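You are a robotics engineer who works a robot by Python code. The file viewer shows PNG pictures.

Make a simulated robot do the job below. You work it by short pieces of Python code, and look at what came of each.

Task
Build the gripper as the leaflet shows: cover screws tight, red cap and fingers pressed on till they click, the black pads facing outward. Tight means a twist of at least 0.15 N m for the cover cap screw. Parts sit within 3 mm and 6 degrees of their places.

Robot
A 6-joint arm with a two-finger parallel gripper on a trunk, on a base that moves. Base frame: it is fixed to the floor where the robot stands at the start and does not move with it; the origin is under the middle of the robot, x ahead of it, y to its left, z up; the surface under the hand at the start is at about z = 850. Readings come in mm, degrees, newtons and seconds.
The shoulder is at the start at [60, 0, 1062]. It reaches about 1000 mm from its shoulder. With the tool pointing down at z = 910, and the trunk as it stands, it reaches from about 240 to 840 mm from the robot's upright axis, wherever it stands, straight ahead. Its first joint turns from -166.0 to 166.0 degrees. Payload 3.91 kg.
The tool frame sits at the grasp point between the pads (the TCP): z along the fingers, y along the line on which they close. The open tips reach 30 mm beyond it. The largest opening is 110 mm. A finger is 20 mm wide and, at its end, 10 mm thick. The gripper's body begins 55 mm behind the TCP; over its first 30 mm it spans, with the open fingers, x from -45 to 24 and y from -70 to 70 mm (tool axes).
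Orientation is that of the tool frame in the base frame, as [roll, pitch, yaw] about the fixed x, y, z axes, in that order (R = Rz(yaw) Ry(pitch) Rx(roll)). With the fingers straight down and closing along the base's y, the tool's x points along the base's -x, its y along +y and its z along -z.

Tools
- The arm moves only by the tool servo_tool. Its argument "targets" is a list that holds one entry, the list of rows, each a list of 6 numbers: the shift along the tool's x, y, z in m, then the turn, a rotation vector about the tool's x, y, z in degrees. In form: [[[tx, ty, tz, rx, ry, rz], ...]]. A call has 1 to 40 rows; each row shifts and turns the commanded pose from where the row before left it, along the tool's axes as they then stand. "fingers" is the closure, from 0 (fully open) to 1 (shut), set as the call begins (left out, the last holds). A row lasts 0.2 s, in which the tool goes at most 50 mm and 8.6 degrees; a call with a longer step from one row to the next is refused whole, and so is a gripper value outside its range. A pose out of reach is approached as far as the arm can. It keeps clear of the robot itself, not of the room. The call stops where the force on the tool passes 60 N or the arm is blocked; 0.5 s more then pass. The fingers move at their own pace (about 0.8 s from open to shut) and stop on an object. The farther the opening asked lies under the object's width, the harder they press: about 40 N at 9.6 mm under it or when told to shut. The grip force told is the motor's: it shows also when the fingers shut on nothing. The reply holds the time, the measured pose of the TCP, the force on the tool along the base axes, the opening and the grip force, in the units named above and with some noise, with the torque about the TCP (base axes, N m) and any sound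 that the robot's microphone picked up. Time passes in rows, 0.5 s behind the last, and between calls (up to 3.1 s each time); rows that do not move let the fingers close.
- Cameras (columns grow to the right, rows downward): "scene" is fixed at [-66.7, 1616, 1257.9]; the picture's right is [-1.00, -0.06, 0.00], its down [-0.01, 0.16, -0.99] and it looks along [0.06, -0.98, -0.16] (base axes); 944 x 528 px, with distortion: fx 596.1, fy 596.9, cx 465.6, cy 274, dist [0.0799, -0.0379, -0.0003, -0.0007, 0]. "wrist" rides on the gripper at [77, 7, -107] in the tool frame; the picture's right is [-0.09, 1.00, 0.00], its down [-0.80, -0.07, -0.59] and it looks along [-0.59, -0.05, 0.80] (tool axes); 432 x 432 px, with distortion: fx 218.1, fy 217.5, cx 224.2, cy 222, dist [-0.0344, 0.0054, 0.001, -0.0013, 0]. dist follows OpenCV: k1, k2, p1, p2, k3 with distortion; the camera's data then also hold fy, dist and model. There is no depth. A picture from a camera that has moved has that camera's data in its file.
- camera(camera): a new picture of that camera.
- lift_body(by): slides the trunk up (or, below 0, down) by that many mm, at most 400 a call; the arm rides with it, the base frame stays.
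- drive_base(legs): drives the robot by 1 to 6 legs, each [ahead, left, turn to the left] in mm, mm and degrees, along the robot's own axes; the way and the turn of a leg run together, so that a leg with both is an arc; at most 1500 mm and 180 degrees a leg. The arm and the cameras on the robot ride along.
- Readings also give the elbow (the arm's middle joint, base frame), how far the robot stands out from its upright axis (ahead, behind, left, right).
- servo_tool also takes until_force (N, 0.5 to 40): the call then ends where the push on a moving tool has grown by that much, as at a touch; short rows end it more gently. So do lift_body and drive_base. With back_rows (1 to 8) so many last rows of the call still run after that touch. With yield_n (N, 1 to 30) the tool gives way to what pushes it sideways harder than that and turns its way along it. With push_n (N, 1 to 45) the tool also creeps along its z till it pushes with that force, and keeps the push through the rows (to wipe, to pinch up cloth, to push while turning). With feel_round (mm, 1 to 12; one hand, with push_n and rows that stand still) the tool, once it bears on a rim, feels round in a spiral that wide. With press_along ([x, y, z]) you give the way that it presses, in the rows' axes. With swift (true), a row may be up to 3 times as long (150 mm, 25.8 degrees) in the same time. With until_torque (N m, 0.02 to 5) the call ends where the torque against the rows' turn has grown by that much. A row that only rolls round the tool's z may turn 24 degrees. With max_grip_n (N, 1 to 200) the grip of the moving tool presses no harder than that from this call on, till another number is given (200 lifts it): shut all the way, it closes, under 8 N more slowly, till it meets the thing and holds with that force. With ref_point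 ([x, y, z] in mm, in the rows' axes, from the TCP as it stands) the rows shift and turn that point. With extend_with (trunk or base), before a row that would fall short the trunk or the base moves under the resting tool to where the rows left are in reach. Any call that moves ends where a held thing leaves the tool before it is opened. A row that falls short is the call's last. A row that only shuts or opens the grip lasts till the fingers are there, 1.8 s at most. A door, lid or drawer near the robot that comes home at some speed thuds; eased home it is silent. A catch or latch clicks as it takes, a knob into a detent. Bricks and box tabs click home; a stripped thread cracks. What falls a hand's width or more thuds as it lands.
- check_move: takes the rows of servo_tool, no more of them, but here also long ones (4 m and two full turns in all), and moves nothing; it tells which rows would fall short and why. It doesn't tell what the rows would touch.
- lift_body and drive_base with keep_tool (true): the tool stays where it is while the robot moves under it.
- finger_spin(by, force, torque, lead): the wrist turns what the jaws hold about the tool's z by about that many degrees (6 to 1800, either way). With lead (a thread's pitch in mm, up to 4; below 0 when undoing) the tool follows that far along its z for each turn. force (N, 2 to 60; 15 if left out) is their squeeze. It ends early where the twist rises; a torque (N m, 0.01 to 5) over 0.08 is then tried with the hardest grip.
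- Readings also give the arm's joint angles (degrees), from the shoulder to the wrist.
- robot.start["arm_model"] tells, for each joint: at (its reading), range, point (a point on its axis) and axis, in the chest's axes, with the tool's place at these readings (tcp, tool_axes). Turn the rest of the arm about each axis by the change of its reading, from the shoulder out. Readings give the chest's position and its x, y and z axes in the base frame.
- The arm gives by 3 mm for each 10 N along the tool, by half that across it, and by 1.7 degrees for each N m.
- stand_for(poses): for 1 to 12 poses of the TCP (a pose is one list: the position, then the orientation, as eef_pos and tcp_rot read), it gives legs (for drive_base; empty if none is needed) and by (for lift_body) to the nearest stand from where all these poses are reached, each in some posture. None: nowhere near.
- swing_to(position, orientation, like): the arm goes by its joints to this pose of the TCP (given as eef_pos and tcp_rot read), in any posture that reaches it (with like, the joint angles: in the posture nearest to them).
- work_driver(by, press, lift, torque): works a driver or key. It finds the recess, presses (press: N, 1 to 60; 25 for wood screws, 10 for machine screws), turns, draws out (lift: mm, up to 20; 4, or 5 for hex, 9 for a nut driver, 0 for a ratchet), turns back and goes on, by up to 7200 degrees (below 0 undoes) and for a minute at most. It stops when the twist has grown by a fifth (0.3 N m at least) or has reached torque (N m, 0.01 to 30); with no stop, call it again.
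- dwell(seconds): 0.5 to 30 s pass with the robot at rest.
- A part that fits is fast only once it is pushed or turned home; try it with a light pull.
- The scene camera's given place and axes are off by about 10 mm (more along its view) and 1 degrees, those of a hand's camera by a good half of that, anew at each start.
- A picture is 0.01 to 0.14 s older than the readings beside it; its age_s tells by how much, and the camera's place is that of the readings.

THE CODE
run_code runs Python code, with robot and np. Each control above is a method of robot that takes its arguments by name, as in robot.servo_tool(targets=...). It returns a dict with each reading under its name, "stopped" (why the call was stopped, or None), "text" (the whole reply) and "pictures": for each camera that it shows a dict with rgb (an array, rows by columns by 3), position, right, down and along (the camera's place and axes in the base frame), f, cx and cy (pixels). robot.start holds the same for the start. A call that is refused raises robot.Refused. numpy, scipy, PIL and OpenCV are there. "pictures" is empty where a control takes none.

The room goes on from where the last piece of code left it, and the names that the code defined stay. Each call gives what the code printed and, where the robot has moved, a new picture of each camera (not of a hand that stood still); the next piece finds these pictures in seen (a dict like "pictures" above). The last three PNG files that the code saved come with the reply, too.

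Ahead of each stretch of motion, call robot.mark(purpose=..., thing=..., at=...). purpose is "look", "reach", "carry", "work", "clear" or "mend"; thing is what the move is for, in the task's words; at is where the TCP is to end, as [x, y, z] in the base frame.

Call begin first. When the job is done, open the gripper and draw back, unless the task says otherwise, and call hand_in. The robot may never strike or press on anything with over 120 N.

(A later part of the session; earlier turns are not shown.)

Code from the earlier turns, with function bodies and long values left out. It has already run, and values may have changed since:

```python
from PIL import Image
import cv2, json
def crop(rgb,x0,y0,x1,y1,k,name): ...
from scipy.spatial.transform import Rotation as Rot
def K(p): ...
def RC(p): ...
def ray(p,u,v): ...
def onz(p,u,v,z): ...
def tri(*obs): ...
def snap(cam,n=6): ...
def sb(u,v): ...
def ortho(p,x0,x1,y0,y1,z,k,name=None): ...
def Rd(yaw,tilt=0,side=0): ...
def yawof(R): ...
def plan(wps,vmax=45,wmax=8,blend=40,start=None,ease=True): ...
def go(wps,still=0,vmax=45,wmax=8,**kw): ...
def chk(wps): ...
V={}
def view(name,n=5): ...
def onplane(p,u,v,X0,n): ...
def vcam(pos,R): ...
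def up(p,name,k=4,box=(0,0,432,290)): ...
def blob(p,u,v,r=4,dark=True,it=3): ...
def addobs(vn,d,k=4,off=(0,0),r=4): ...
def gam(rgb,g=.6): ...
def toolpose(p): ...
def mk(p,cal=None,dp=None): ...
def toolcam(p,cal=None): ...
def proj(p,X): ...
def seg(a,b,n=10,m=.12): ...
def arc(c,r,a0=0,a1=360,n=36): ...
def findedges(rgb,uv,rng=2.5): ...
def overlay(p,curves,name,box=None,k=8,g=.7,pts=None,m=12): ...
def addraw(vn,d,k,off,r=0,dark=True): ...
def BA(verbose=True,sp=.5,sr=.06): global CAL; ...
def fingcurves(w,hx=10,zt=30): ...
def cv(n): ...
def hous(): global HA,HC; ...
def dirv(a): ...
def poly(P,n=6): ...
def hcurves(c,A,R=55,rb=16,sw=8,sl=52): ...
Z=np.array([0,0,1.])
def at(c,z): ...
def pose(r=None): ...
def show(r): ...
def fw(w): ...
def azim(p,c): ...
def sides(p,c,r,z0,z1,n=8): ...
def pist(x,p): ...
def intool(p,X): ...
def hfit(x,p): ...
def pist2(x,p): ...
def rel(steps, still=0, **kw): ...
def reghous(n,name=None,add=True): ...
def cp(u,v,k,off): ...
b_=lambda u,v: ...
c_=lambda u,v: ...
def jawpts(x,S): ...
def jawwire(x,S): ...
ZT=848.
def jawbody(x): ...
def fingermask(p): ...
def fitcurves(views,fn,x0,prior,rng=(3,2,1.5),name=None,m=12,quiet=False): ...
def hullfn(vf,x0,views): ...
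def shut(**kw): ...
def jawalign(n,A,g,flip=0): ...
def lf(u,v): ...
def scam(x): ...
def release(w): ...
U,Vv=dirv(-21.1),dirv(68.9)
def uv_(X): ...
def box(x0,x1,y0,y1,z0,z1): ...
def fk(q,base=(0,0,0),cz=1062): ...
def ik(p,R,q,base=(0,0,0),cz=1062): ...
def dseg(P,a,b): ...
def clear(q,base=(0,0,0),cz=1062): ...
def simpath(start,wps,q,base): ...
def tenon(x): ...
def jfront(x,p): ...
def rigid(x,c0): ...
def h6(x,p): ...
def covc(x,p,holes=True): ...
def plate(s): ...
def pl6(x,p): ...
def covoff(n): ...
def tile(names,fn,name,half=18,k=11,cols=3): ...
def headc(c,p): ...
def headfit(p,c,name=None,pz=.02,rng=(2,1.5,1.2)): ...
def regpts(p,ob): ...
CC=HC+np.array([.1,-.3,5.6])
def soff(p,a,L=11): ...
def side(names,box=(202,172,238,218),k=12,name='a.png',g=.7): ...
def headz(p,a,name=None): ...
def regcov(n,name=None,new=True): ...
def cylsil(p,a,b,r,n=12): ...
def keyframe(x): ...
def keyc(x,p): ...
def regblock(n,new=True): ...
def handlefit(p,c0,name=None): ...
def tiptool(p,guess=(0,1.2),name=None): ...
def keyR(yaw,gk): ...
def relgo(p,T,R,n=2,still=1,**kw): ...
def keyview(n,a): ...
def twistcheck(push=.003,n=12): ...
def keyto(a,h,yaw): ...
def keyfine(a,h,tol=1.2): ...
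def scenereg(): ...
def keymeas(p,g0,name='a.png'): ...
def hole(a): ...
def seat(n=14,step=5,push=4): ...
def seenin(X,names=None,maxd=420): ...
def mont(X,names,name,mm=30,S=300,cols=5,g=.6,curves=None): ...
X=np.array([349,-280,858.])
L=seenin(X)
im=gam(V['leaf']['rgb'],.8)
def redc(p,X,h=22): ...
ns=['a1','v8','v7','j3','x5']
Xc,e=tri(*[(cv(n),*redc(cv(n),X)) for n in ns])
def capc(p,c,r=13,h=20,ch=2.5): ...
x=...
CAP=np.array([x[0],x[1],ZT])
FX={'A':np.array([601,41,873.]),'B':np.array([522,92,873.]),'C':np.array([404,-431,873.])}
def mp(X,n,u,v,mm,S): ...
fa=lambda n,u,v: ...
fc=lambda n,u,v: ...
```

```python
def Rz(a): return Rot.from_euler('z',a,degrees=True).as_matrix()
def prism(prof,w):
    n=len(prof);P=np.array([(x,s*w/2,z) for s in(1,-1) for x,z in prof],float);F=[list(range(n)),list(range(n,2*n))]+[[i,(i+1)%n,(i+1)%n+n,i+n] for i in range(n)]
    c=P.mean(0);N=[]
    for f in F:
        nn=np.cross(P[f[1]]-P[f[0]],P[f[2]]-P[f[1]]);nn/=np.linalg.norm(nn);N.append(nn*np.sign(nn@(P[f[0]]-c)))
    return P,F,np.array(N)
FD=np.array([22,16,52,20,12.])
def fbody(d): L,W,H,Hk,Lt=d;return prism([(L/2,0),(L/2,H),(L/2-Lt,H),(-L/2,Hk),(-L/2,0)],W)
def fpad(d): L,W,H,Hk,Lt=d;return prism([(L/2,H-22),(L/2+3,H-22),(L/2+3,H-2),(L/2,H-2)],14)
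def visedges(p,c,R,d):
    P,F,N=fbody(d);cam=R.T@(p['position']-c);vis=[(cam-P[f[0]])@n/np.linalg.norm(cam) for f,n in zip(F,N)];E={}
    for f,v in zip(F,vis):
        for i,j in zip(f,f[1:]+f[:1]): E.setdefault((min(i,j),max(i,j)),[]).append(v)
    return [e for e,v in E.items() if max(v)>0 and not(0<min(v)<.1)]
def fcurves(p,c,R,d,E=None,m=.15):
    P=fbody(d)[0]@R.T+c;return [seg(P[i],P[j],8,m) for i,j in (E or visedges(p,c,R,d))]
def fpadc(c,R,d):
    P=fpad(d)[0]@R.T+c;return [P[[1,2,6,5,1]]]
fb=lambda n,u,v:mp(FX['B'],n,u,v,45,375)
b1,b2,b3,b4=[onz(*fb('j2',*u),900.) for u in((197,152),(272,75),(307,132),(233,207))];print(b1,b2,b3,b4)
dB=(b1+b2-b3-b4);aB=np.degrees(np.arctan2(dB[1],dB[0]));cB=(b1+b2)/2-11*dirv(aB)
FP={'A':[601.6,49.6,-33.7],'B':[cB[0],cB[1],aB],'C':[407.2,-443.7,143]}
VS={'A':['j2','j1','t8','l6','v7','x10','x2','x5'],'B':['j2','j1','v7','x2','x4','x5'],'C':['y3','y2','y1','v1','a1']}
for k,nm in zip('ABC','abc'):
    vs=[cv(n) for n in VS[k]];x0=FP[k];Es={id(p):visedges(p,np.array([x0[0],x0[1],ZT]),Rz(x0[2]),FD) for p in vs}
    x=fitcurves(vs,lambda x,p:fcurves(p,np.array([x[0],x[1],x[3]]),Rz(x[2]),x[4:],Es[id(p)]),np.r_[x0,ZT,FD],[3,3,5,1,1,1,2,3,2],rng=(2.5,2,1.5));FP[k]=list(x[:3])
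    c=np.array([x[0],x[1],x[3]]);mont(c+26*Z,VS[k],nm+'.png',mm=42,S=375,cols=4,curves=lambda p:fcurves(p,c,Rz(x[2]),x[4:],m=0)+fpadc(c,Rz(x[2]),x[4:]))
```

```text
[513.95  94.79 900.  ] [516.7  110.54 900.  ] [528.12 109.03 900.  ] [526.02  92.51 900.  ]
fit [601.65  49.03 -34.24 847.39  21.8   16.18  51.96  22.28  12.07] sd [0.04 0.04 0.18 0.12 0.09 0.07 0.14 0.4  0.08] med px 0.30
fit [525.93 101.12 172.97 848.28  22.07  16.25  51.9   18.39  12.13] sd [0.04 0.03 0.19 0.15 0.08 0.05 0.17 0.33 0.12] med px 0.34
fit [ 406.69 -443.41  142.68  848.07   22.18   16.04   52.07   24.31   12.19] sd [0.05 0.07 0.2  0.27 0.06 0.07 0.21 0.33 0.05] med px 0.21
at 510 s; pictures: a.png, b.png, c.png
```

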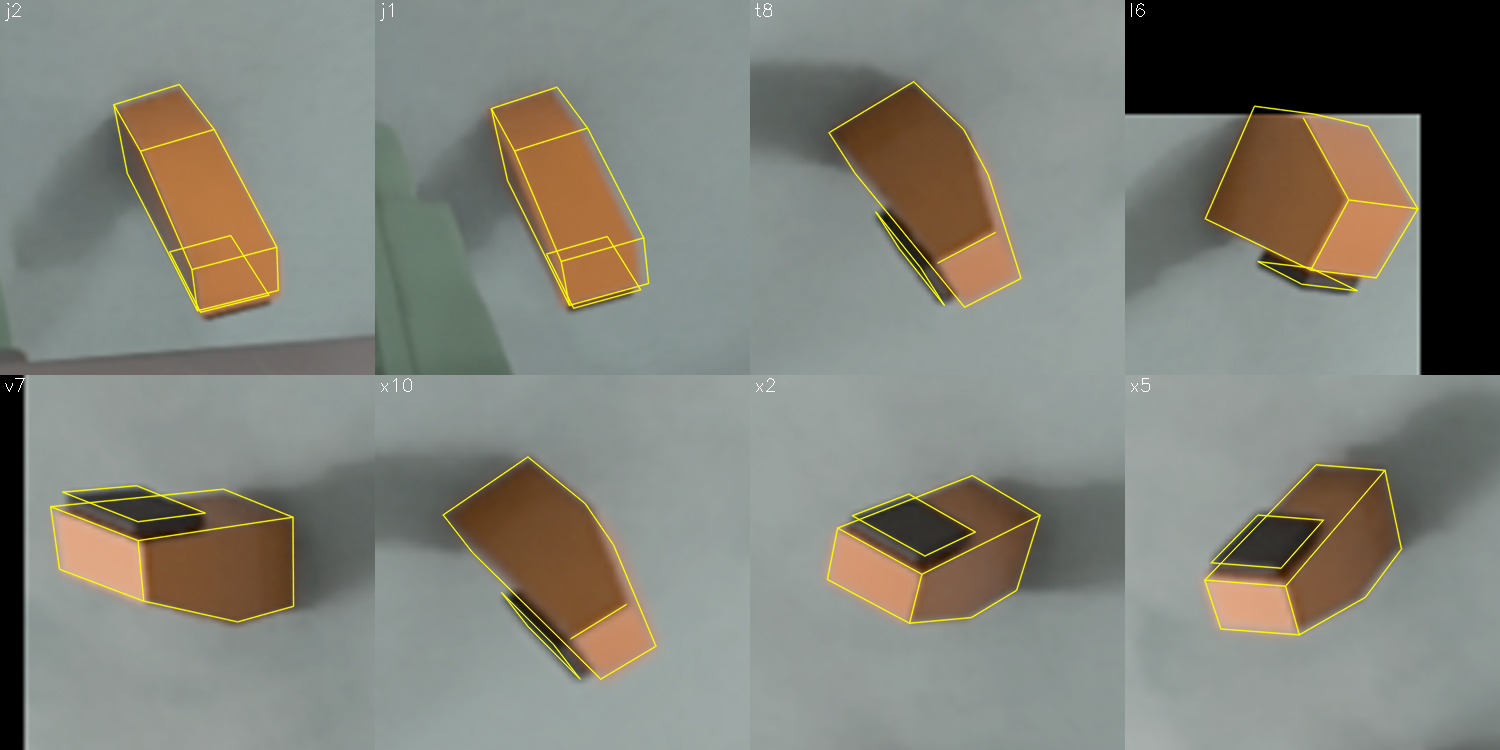

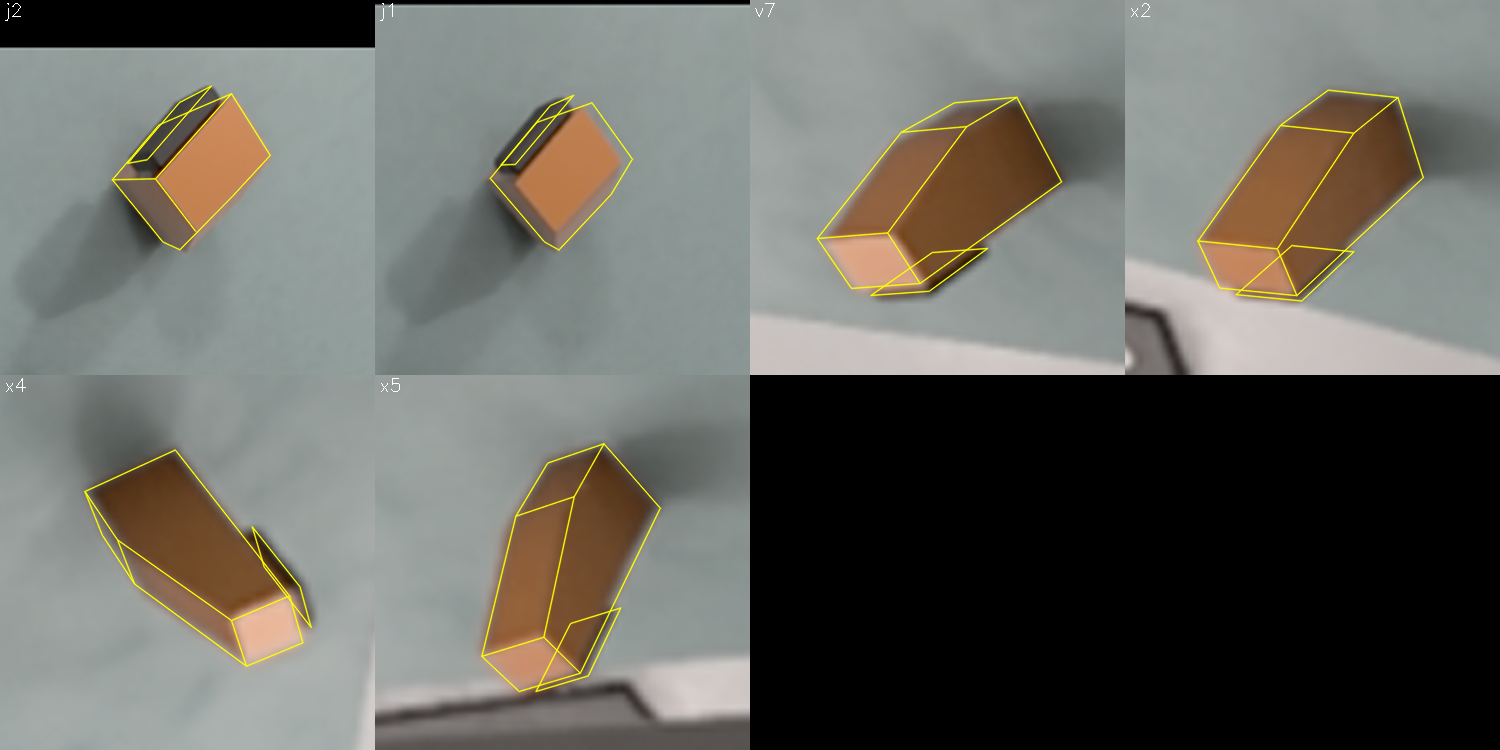

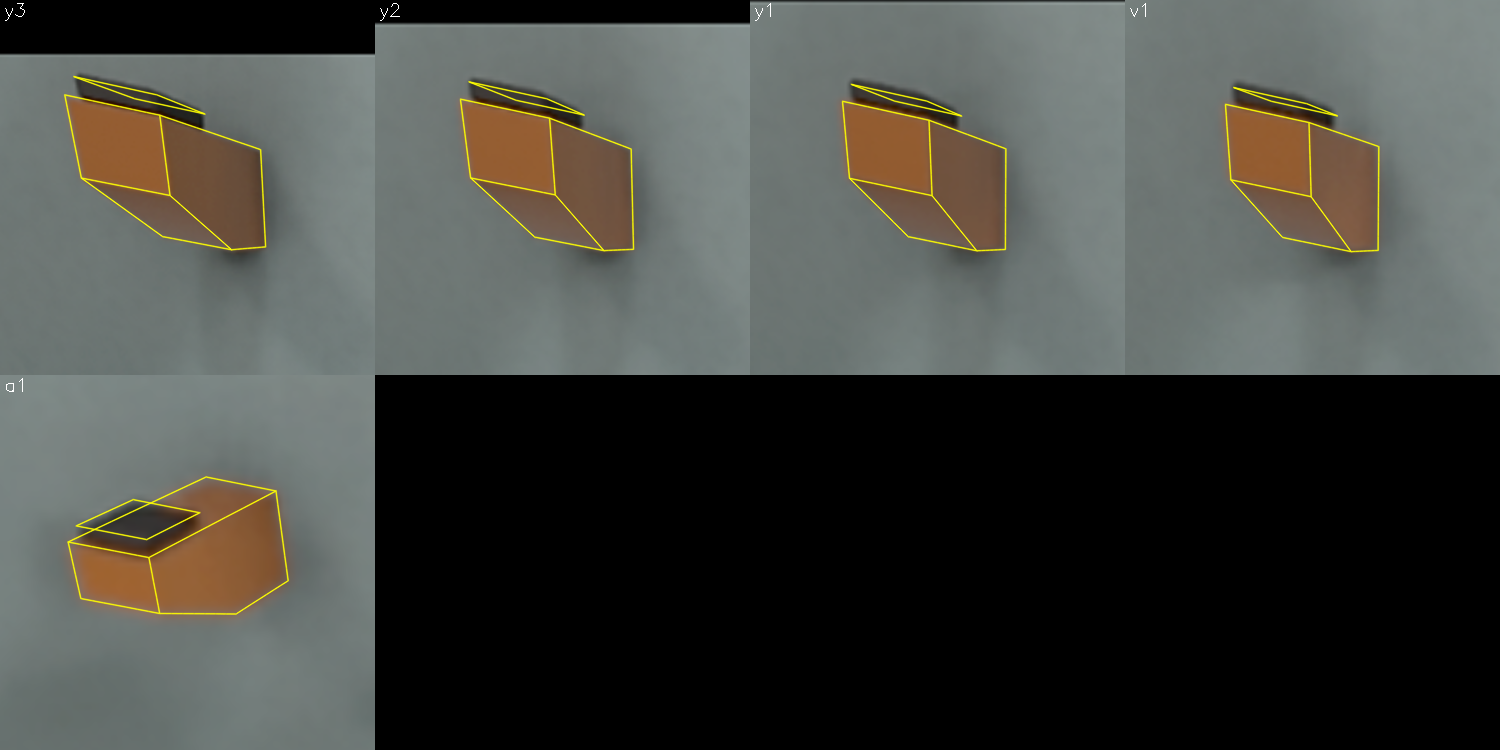

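```python
FD=np.array([22,16,52,22,12.])
p0,R0_=pose()
robot.mark(purpose='clear',thing='hex key',at=[float(v) for v in p0+70*Z])
release(44)
Rc=Rd(-21)
wps=[(p0+70*Z-12*U,Rc),(at(p0+(CAP-p0)*.3,1005),Rc),(at(CAP+[8,-6,0],940),Rc),(at(CAP,908),Rc,25)]
rows=plan(wps)
# first the rise (clear), then the reach
k=0;z=0
for i,r_ in enumerate(rows):
    z-=r_[2]*1000
    if z>62: k=i+1;break
print(k,len(rows))
robot.mark(purpose='reach',thing='red cap',at=[float(CAP[0]),float(CAP[1]),881.])
r=go(wps,still=2)
view('r1');p=cv('r1');t,R=p['tool']
x=fitcurves([p],lambda x,p:capc(p,np.array(x[:3]),x[3],x[4]),[*CAP,12,18],[3,3,1,.3,1],rng=(5,3,2,1.5),name='a.png');print(intool(p,x[:3]))
```

```text
3 10
t 514.2 p [ 353.05 -292.31  911.15] eef [353.8, -292.9, 908.9] yaw -21.0 z [0.  0.2] F [-1.4, 0.1, 0.0] T [-0.02, 0.05, 0.04] w 44.3 g 0.1 stop: None
    mean force: [0.11, -0.14, -0.27] | joint angles: [74.6, 50.9, 0.0, 76.0, 0.1, 53.3, -54.1] | joints allow a turn about the tool's z of: [220.0, -110.0]
fit [ 351.88 -291.69  848.     11.99   17.59] sd [0.39 0.21 0.96 0.09 0.34] med px 0.08
a.png box (191, 147, 247, 207) k 14
[ 1.28 -0.04 63.15]
at 514 s; pictures: scene, wrist, a.png
```

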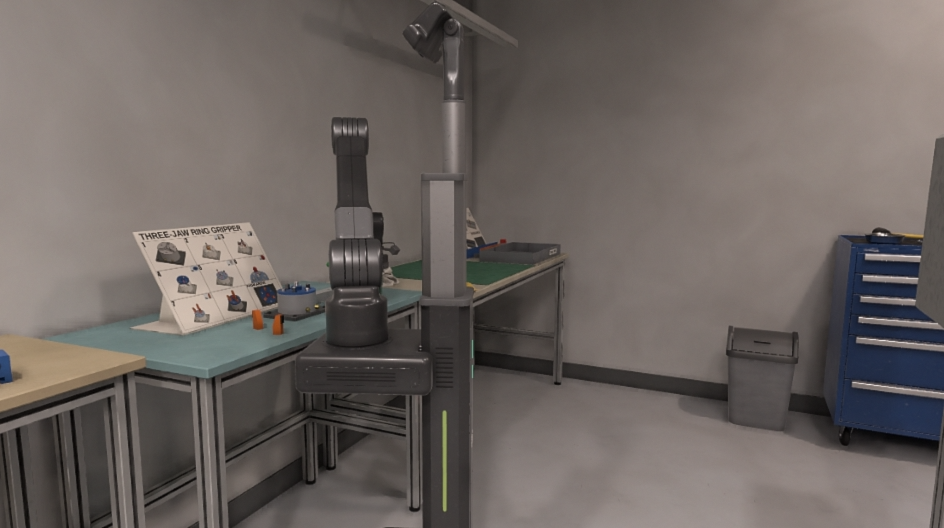

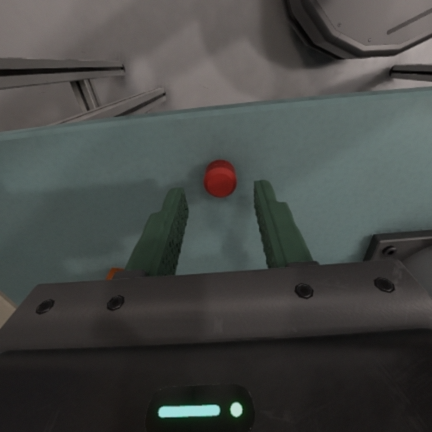

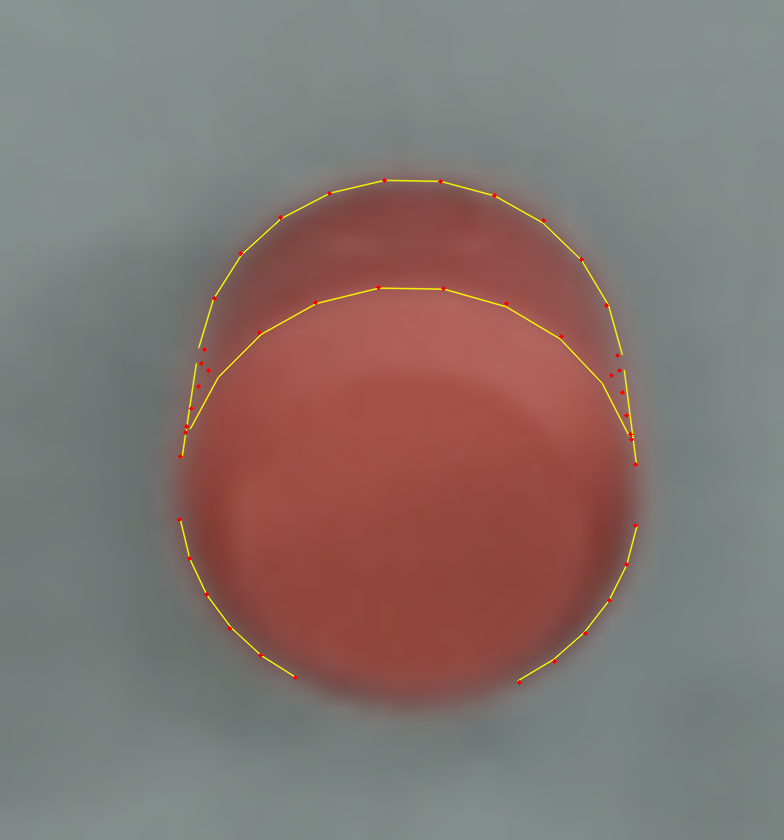

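```python
r=relgo(p,np.array(x[:3])+33.5*Z,Rc,still=1,fingers=fw(34))
view('r2');p=cv('r2');t,R=p['tool']
x=fitcurves([p],lambda x,p:capc(p,np.array(x[:3]),x[3],x[4]),[*x[:3],12,17.6],[3,3,1.5,.05,.5],rng=(5,3,2,1.5),name='a.png');print(intool(p,x[:3]))
```

```text
t 515.5 p [ 351.48 -291.98  879.62] eef [353.5, -289.8, 880.1] yaw -21.0 z [ 0.  -0.1] F [0.2, 1.1, 3.2] T [0.13, 0.01, 0.03] w 34.8 g 0.6 stop: None
    joint angles: [74.7, 53.5, 0.0, 76.9, 0.0, 49.4, -54.1] | joints allow a turn about the tool's z of: [220.0, -110.0]
fit [ 351.22 -292.55  847.48   12.     17.54] sd [0.31 0.17 0.7  0.05 0.25] med px 0.10
a.png box (187, 166, 249, 232) k 14
[ 0.09 -0.57 32.14]
at 516 s; pictures: scene, wrist, a.png
```

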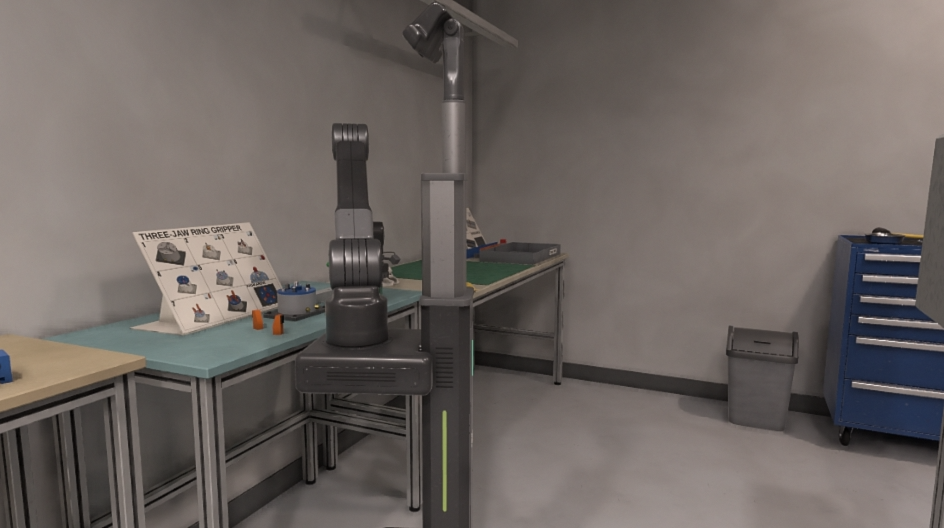

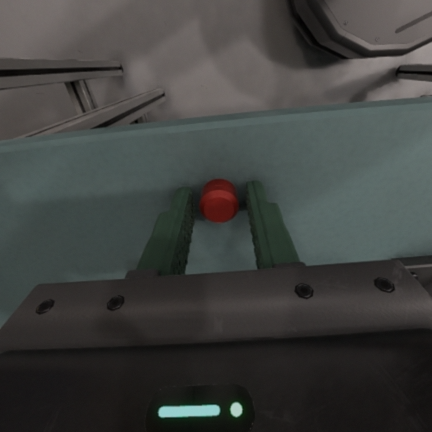

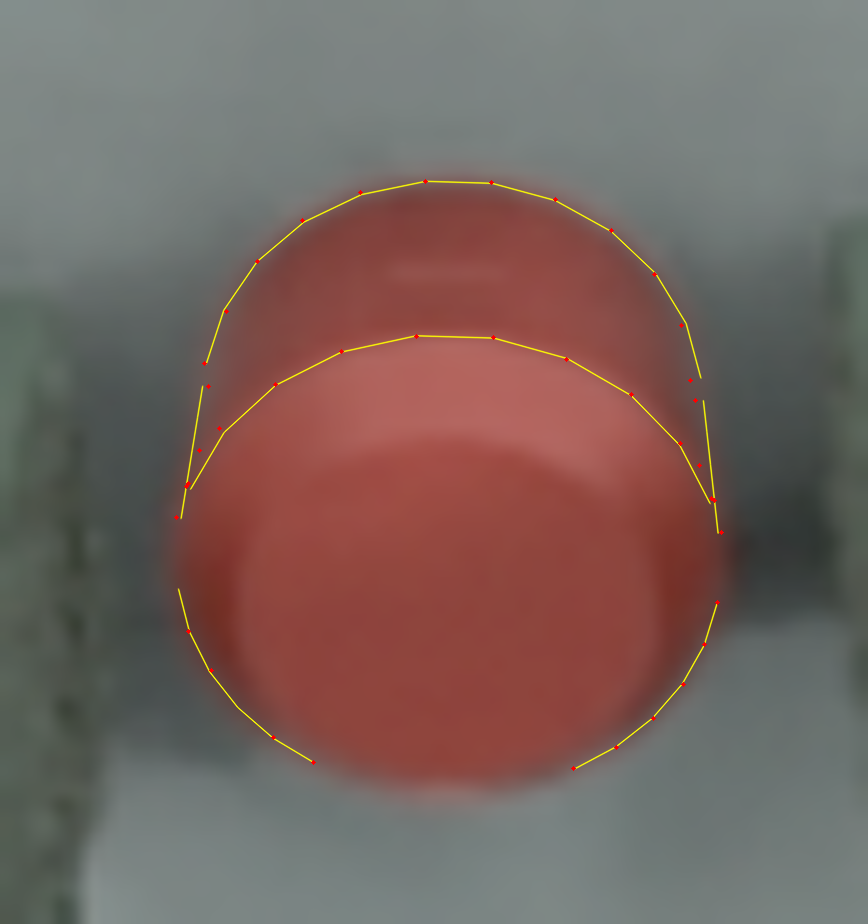

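```python
r=rel([(0,0,2,1)],still=2)
shut()
view('r3');p=cv('r3');t,R=p['tool']
x=fitcurves([p],lambda x,p:capc(p,np.array(x[:3]),x[3],x[4]),[*x[:3],12,17.55],[3,3,1.,.05,.1],rng=(3,2,1.5));gc=intool(p,x[:3]);print(gc)
ROD=at(CC,950.3)
robot.mark(purpose='carry',thing='red cap',at=[float(v) for v in ROD-Rc@gc])
T=ROD+14*Z-Rc@gc
r=go([(t+25*Z,Rc,25),(at(t+(T-t)*.45,1000),Rc),(T+[-10,-8,6],Rc),(T,Rc,15)],still=2)
p=regcov('r4',name='a.png');t,R=p['tool'];print(t+R@gc-ROD)
overlay(p,capc(p,t+R@gc,12,17.55)+[arc(ROD,6),arc(at(ROD,935.6),15)],'b.png')
```

```text
t 516.2 p [ 351.41 -293.06  879.83] eef [350.9, -291.9, 879.4] yaw -21.0 z [ 0.1 -0.1] F [-1.1, 0.0, -0.6] T [-0.02, -0.02, -0.02] w 34.4 g 0.1 stop: None
    mean force: [0.19, -0.02, -0.25] | joint angles: [74.7, 53.6, 0.0, 76.8, 0.0, 49.4, -54.1] | joints allow a turn about the tool's z of: [220.0, -110.0]
t 517.2 p [ 351.42 -293.07  880.31] eef [350.8, -291.8, 879.8] yaw -21.0 z [ 0.1 -0. ] F [-0.3, 0.3, -0.1] T [0.02, 0.02, 0.0] w 22.6 g 39.5 stop: None
    mean force: [0.09, -0.03, 0.09] | joint angles: [74.8, 53.5, 0.0, 76.7, 0.0, 49.5, -54.1] | joints allow a turn about the tool's z of: [220.0, -110.0]
fit [ 351.19 -293.28  847.73   12.     17.57] sd [0.3  0.18 0.62 0.05 0.1 ] med px 0.05
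[ 0.19 -0.28 32.58]
t 520.7 p [ 558.36 -135.56  994.64] eef [561.0, -136.0, 994.3] yaw -21.1 z [-0.4 -0.1] F [-0.8, 0.3, -0.3] T [0.01, -0.02, -0.02] w 22.6 g 40.1 stop: None
    mean force: [-0.02, 0.24, -0.25] | joint angles: [46.2, 36.4, 0.0, 86.7, -0.5, 57.0, -25.3] | joints allow a turn about the tool's z of: [190.0, -140.0]
fit [ 555.14 -135.4   924.61] sd [0.07 0.06 0.15] med px 0.11
a.png box (136, 76, 300, 236) k 7
[ 2.73 -0.43 10.56]
b.png box (186, 143, 250, 231) k 13
at 521 s; pictures: scene, wrist, a.png, b.png
```

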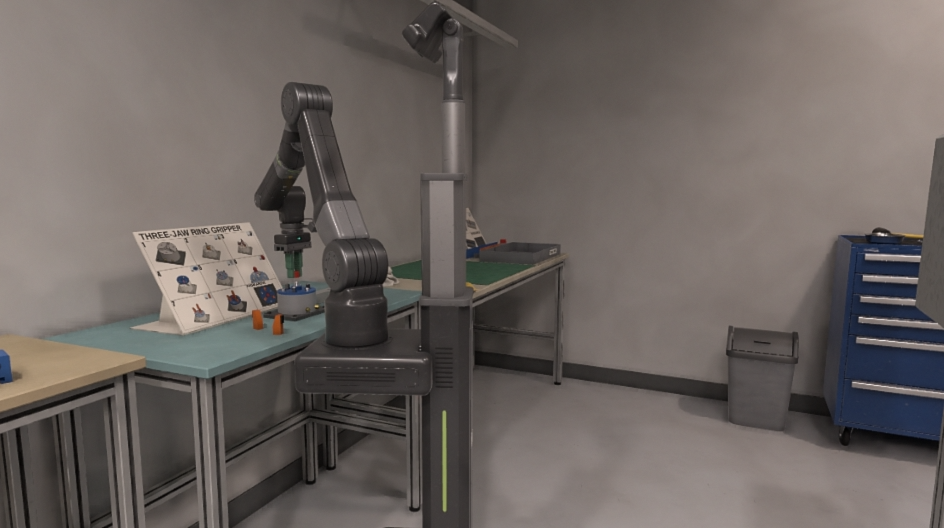

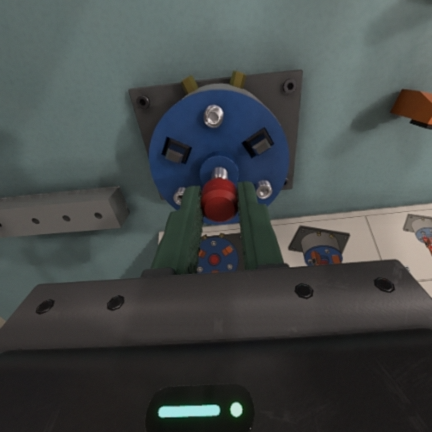

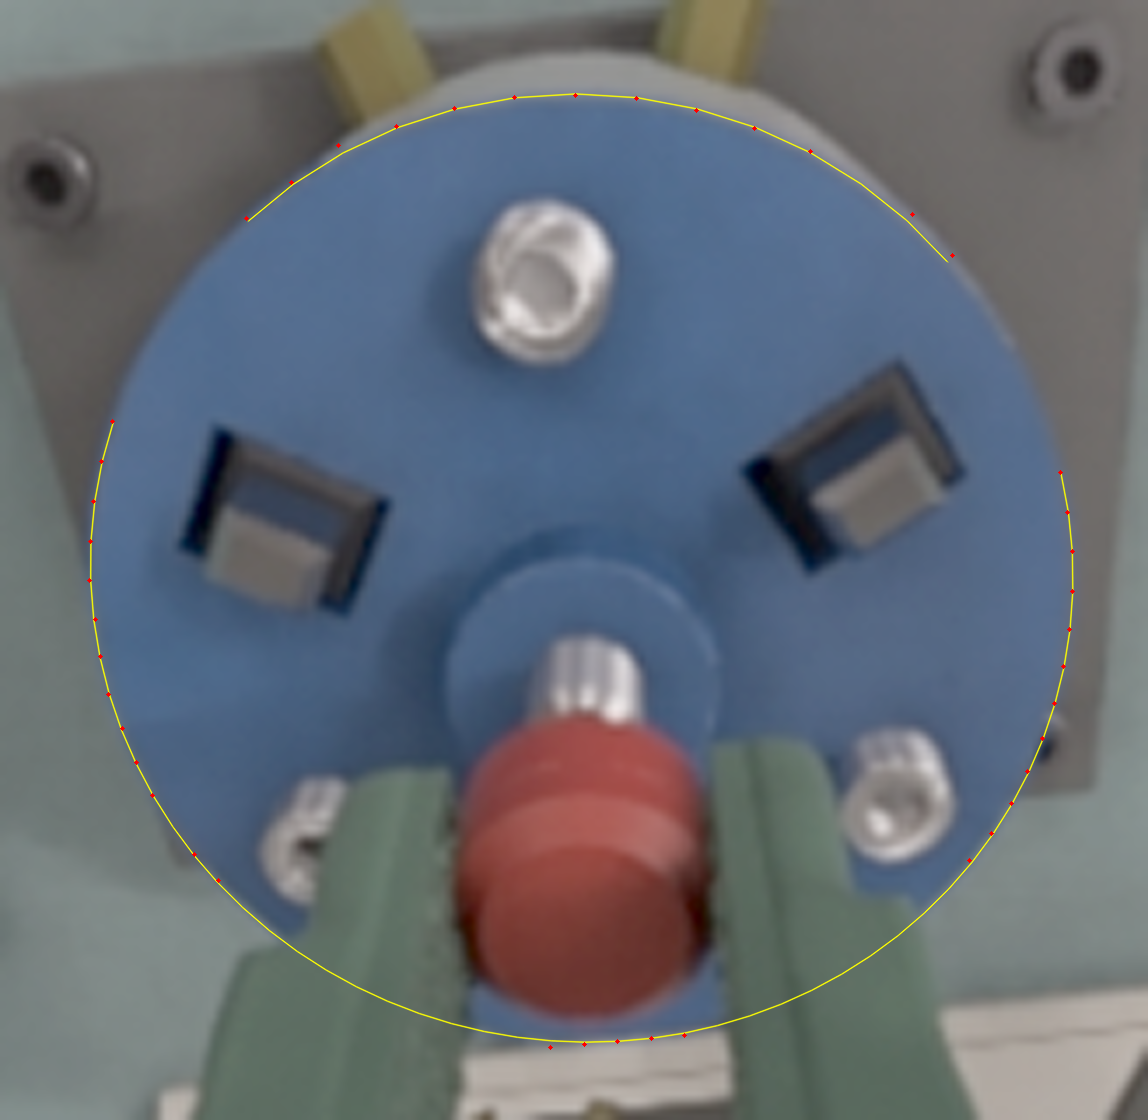

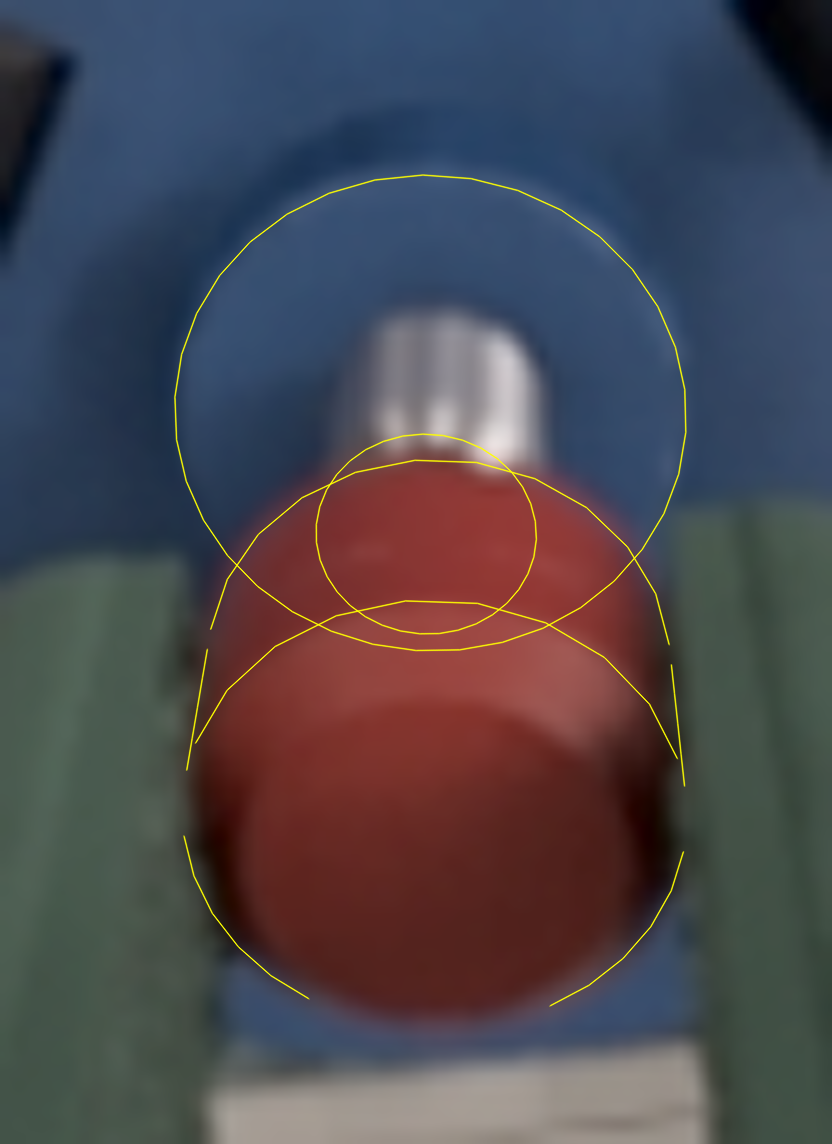

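```python
d=ROD+.4*Vv+3.5*Z-t-R@gc
r=relgo(p,ROD+.4*Vv+3.5*Z-Rc@gc,Rc,still=2)
p=regcov('r5');t,R=p['tool'];print(t+R@gc-ROD)
overlay(p,capc(p,t+R@gc,12,17.55)+[arc(at(ROD,935.6),6),arc(at(ROD,935.6),15)],'b.png')
```

```text
t 521.6 p [ 555.39 -135.55  988.78] eef [558.1, -134.4, 988.5] yaw -21.0 z [ 0.1 -0.1] F [-0.2, -0.6, -0.1] T [0.02, 0.0, 0.01] w 22.6 g 40.1 stop: None
    mean force: [0.07, 0.01, 0.18] | joint angles: [46.6, 36.5, 0.0, 87.6, 0.0, 55.7, -25.9] | joints allow a turn about the tool's z of: [190.0, -140.0]
fit [ 556.05 -136.59  924.5 ] sd [0.07 0.06 0.14] med px 0.11
[-0.89  0.77  4.8 ]
b.png box (187, 151, 251, 231) k 14
at 522 s; pictures: scene, wrist, b.png
```

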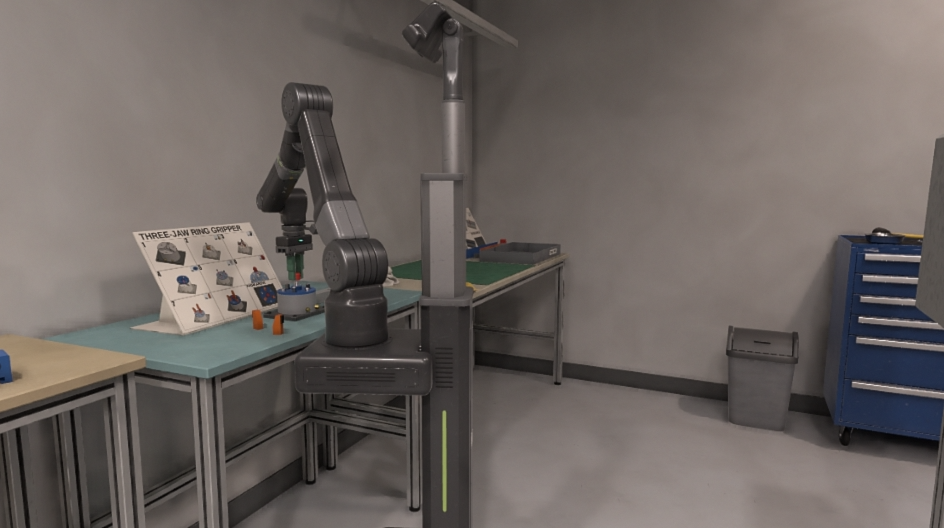

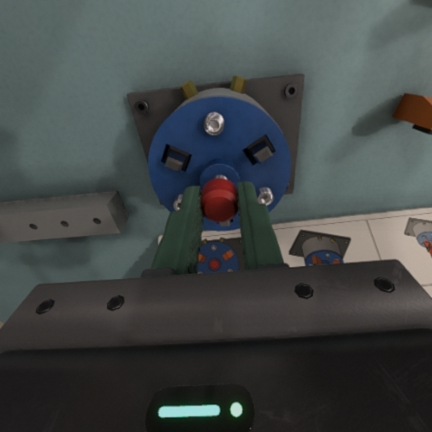

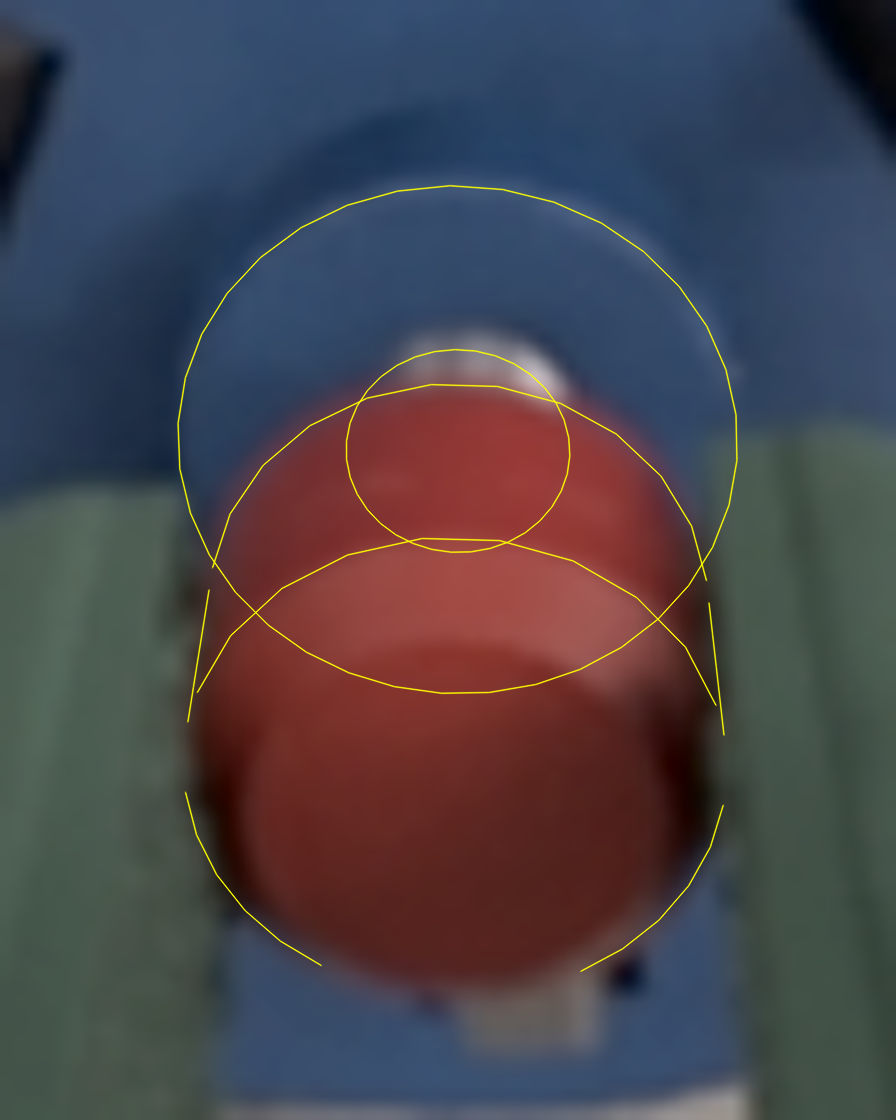

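```python
robot.mark(purpose='work',thing='red cap',at=[float(v) for v in ROD-13*Z-Rc@gc])
r=rel([(.6,-.35,-1.5,2),(0,0,-19,10)],until_force=6)
p=regcov('r6');t,R=p['tool'];print(t+R@gc-ROD)
overlay(p,capc(p,t+R@gc,12,17.55)+[arc(at(ROD,935.6),15)],'b.png')
Sx=snap('scene',8);crop(gam(Sx['rgb'],.7),270,250,325,305,16,'c.png')
```

```text
t 523.8 p [ 555.56 -135.62  980.82] eef [555.6, -134.4, 979.9] yaw -21.0 z [ 0.1 -0. ] F [0.5, -0.4, -0.2] T [-0.01, -0.03, 0.0] w 22.6 g 40.2 stop: stopped in row 8: the force on the tool changed by as much as was asked; the commanded pose now lies on the row's line, as far along as the tool got
    joint angles: [46.7, 37.2, 0.0, 88.0, 0.1, 54.6, -26.0] | joints allow a turn about the tool's z of: [190.0, -140.0] | stopped in row 8: the force on the tool changed by as much as was asked; the commanded pose now lies on the row's line, as far along as the tool got
fit [ 556.12 -136.06  924.19] sd [0.07 0.06 0.13] med px 0.11
[-0.78  0.25 -2.85]
b.png box (186, 155, 252, 231) k 14
at 524 s; pictures: scene, wrist, b.png, c.png
```

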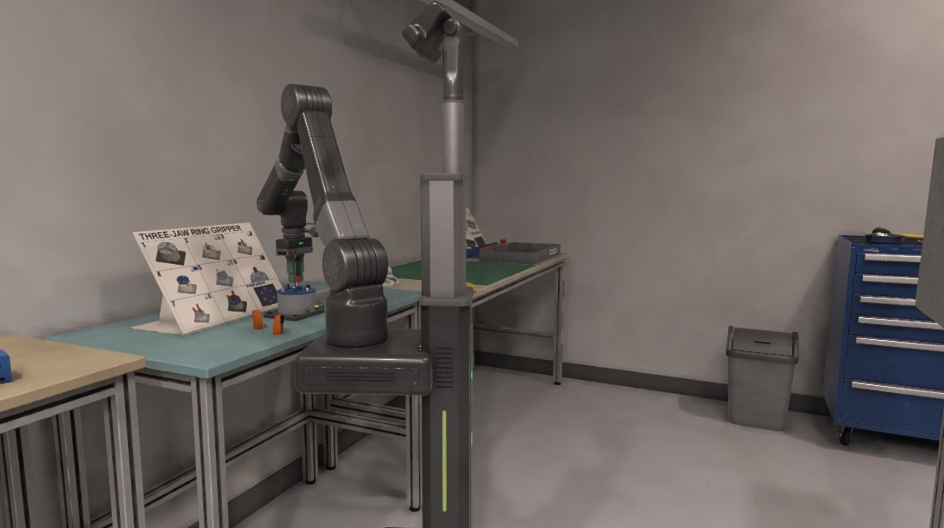

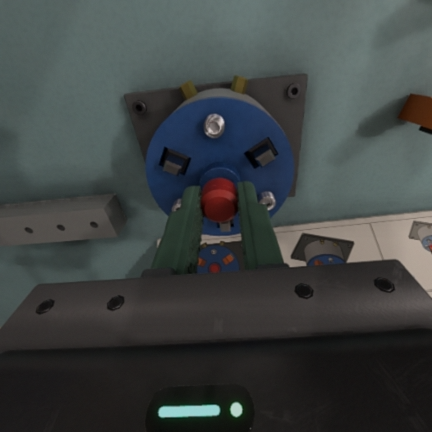

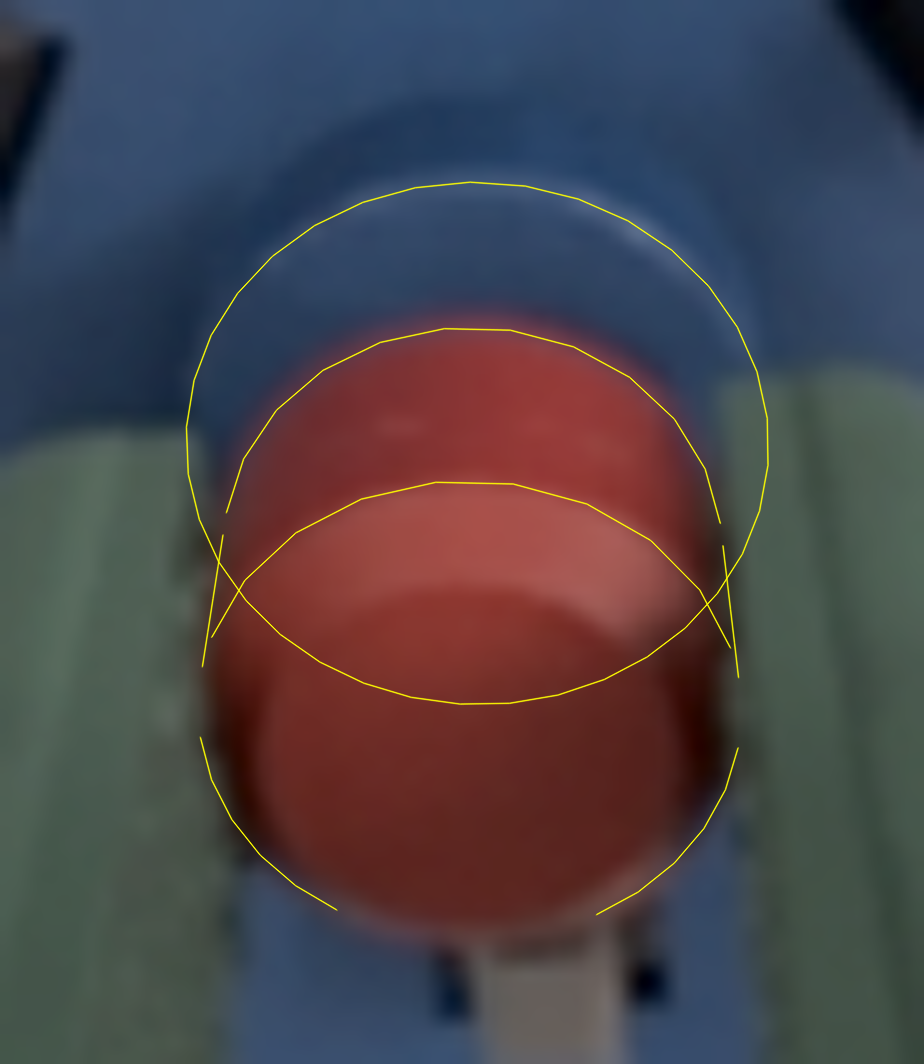

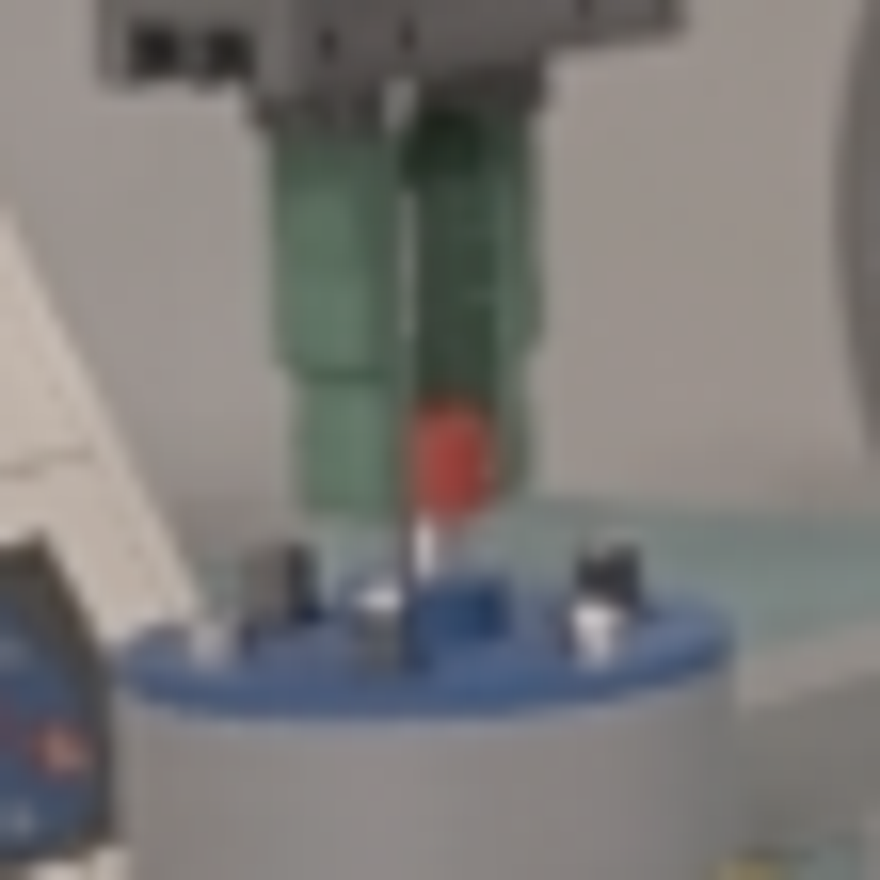

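```python
r=rel([(0,0,-20,10)],until_force=30)
p=regcov('r7');t,R=p['tool'];print(t+R@gc-ROD)
x=fitcurves([p],lambda x,p:capc(p,np.array(x[:3]),x[3],x[4]),[*(t+R@gc),12,17.55],[1,1,2.,.05,.1],rng=(3,2,1.5),name='b.png');print(intool(p,x[:3]))
Sx=snap('scene',8);crop(gam(Sx['rgb'],.7),270,250,325,305,16,'c.png')
```

```text
t 526.0 p [ 556.33 -135.57  971.84] eef [556.6, -135.9, 971.8] yaw -20.9 z [ 0.2 -0.3] F [0.8, 0.2, 26.4] T [0.04, 0.05, 0.0] w 22.6 g 40.7 stop: None
    joint angles: [46.6, 38.1, 0.0, 88.2, 0.0, 53.3, -25.9] | joints allow a turn about the tool's z of: [190.0, -140.0] | heard: snap
fit [ 556.43 -135.36  924.97] sd [0.07 0.12 0.27] med px 0.26
[ -0.25  -0.57 -12.6 ]
fit [ 555.2  -135.67  938.93   12.     17.61] sd [0.43 0.23 0.91 0.05 0.12] med px 0.16
b.png box (187, 165, 250, 232) k 14
[ 0.96 -0.12 31.34]
at 526 s; pictures: scene, wrist, b.png, c.png
```

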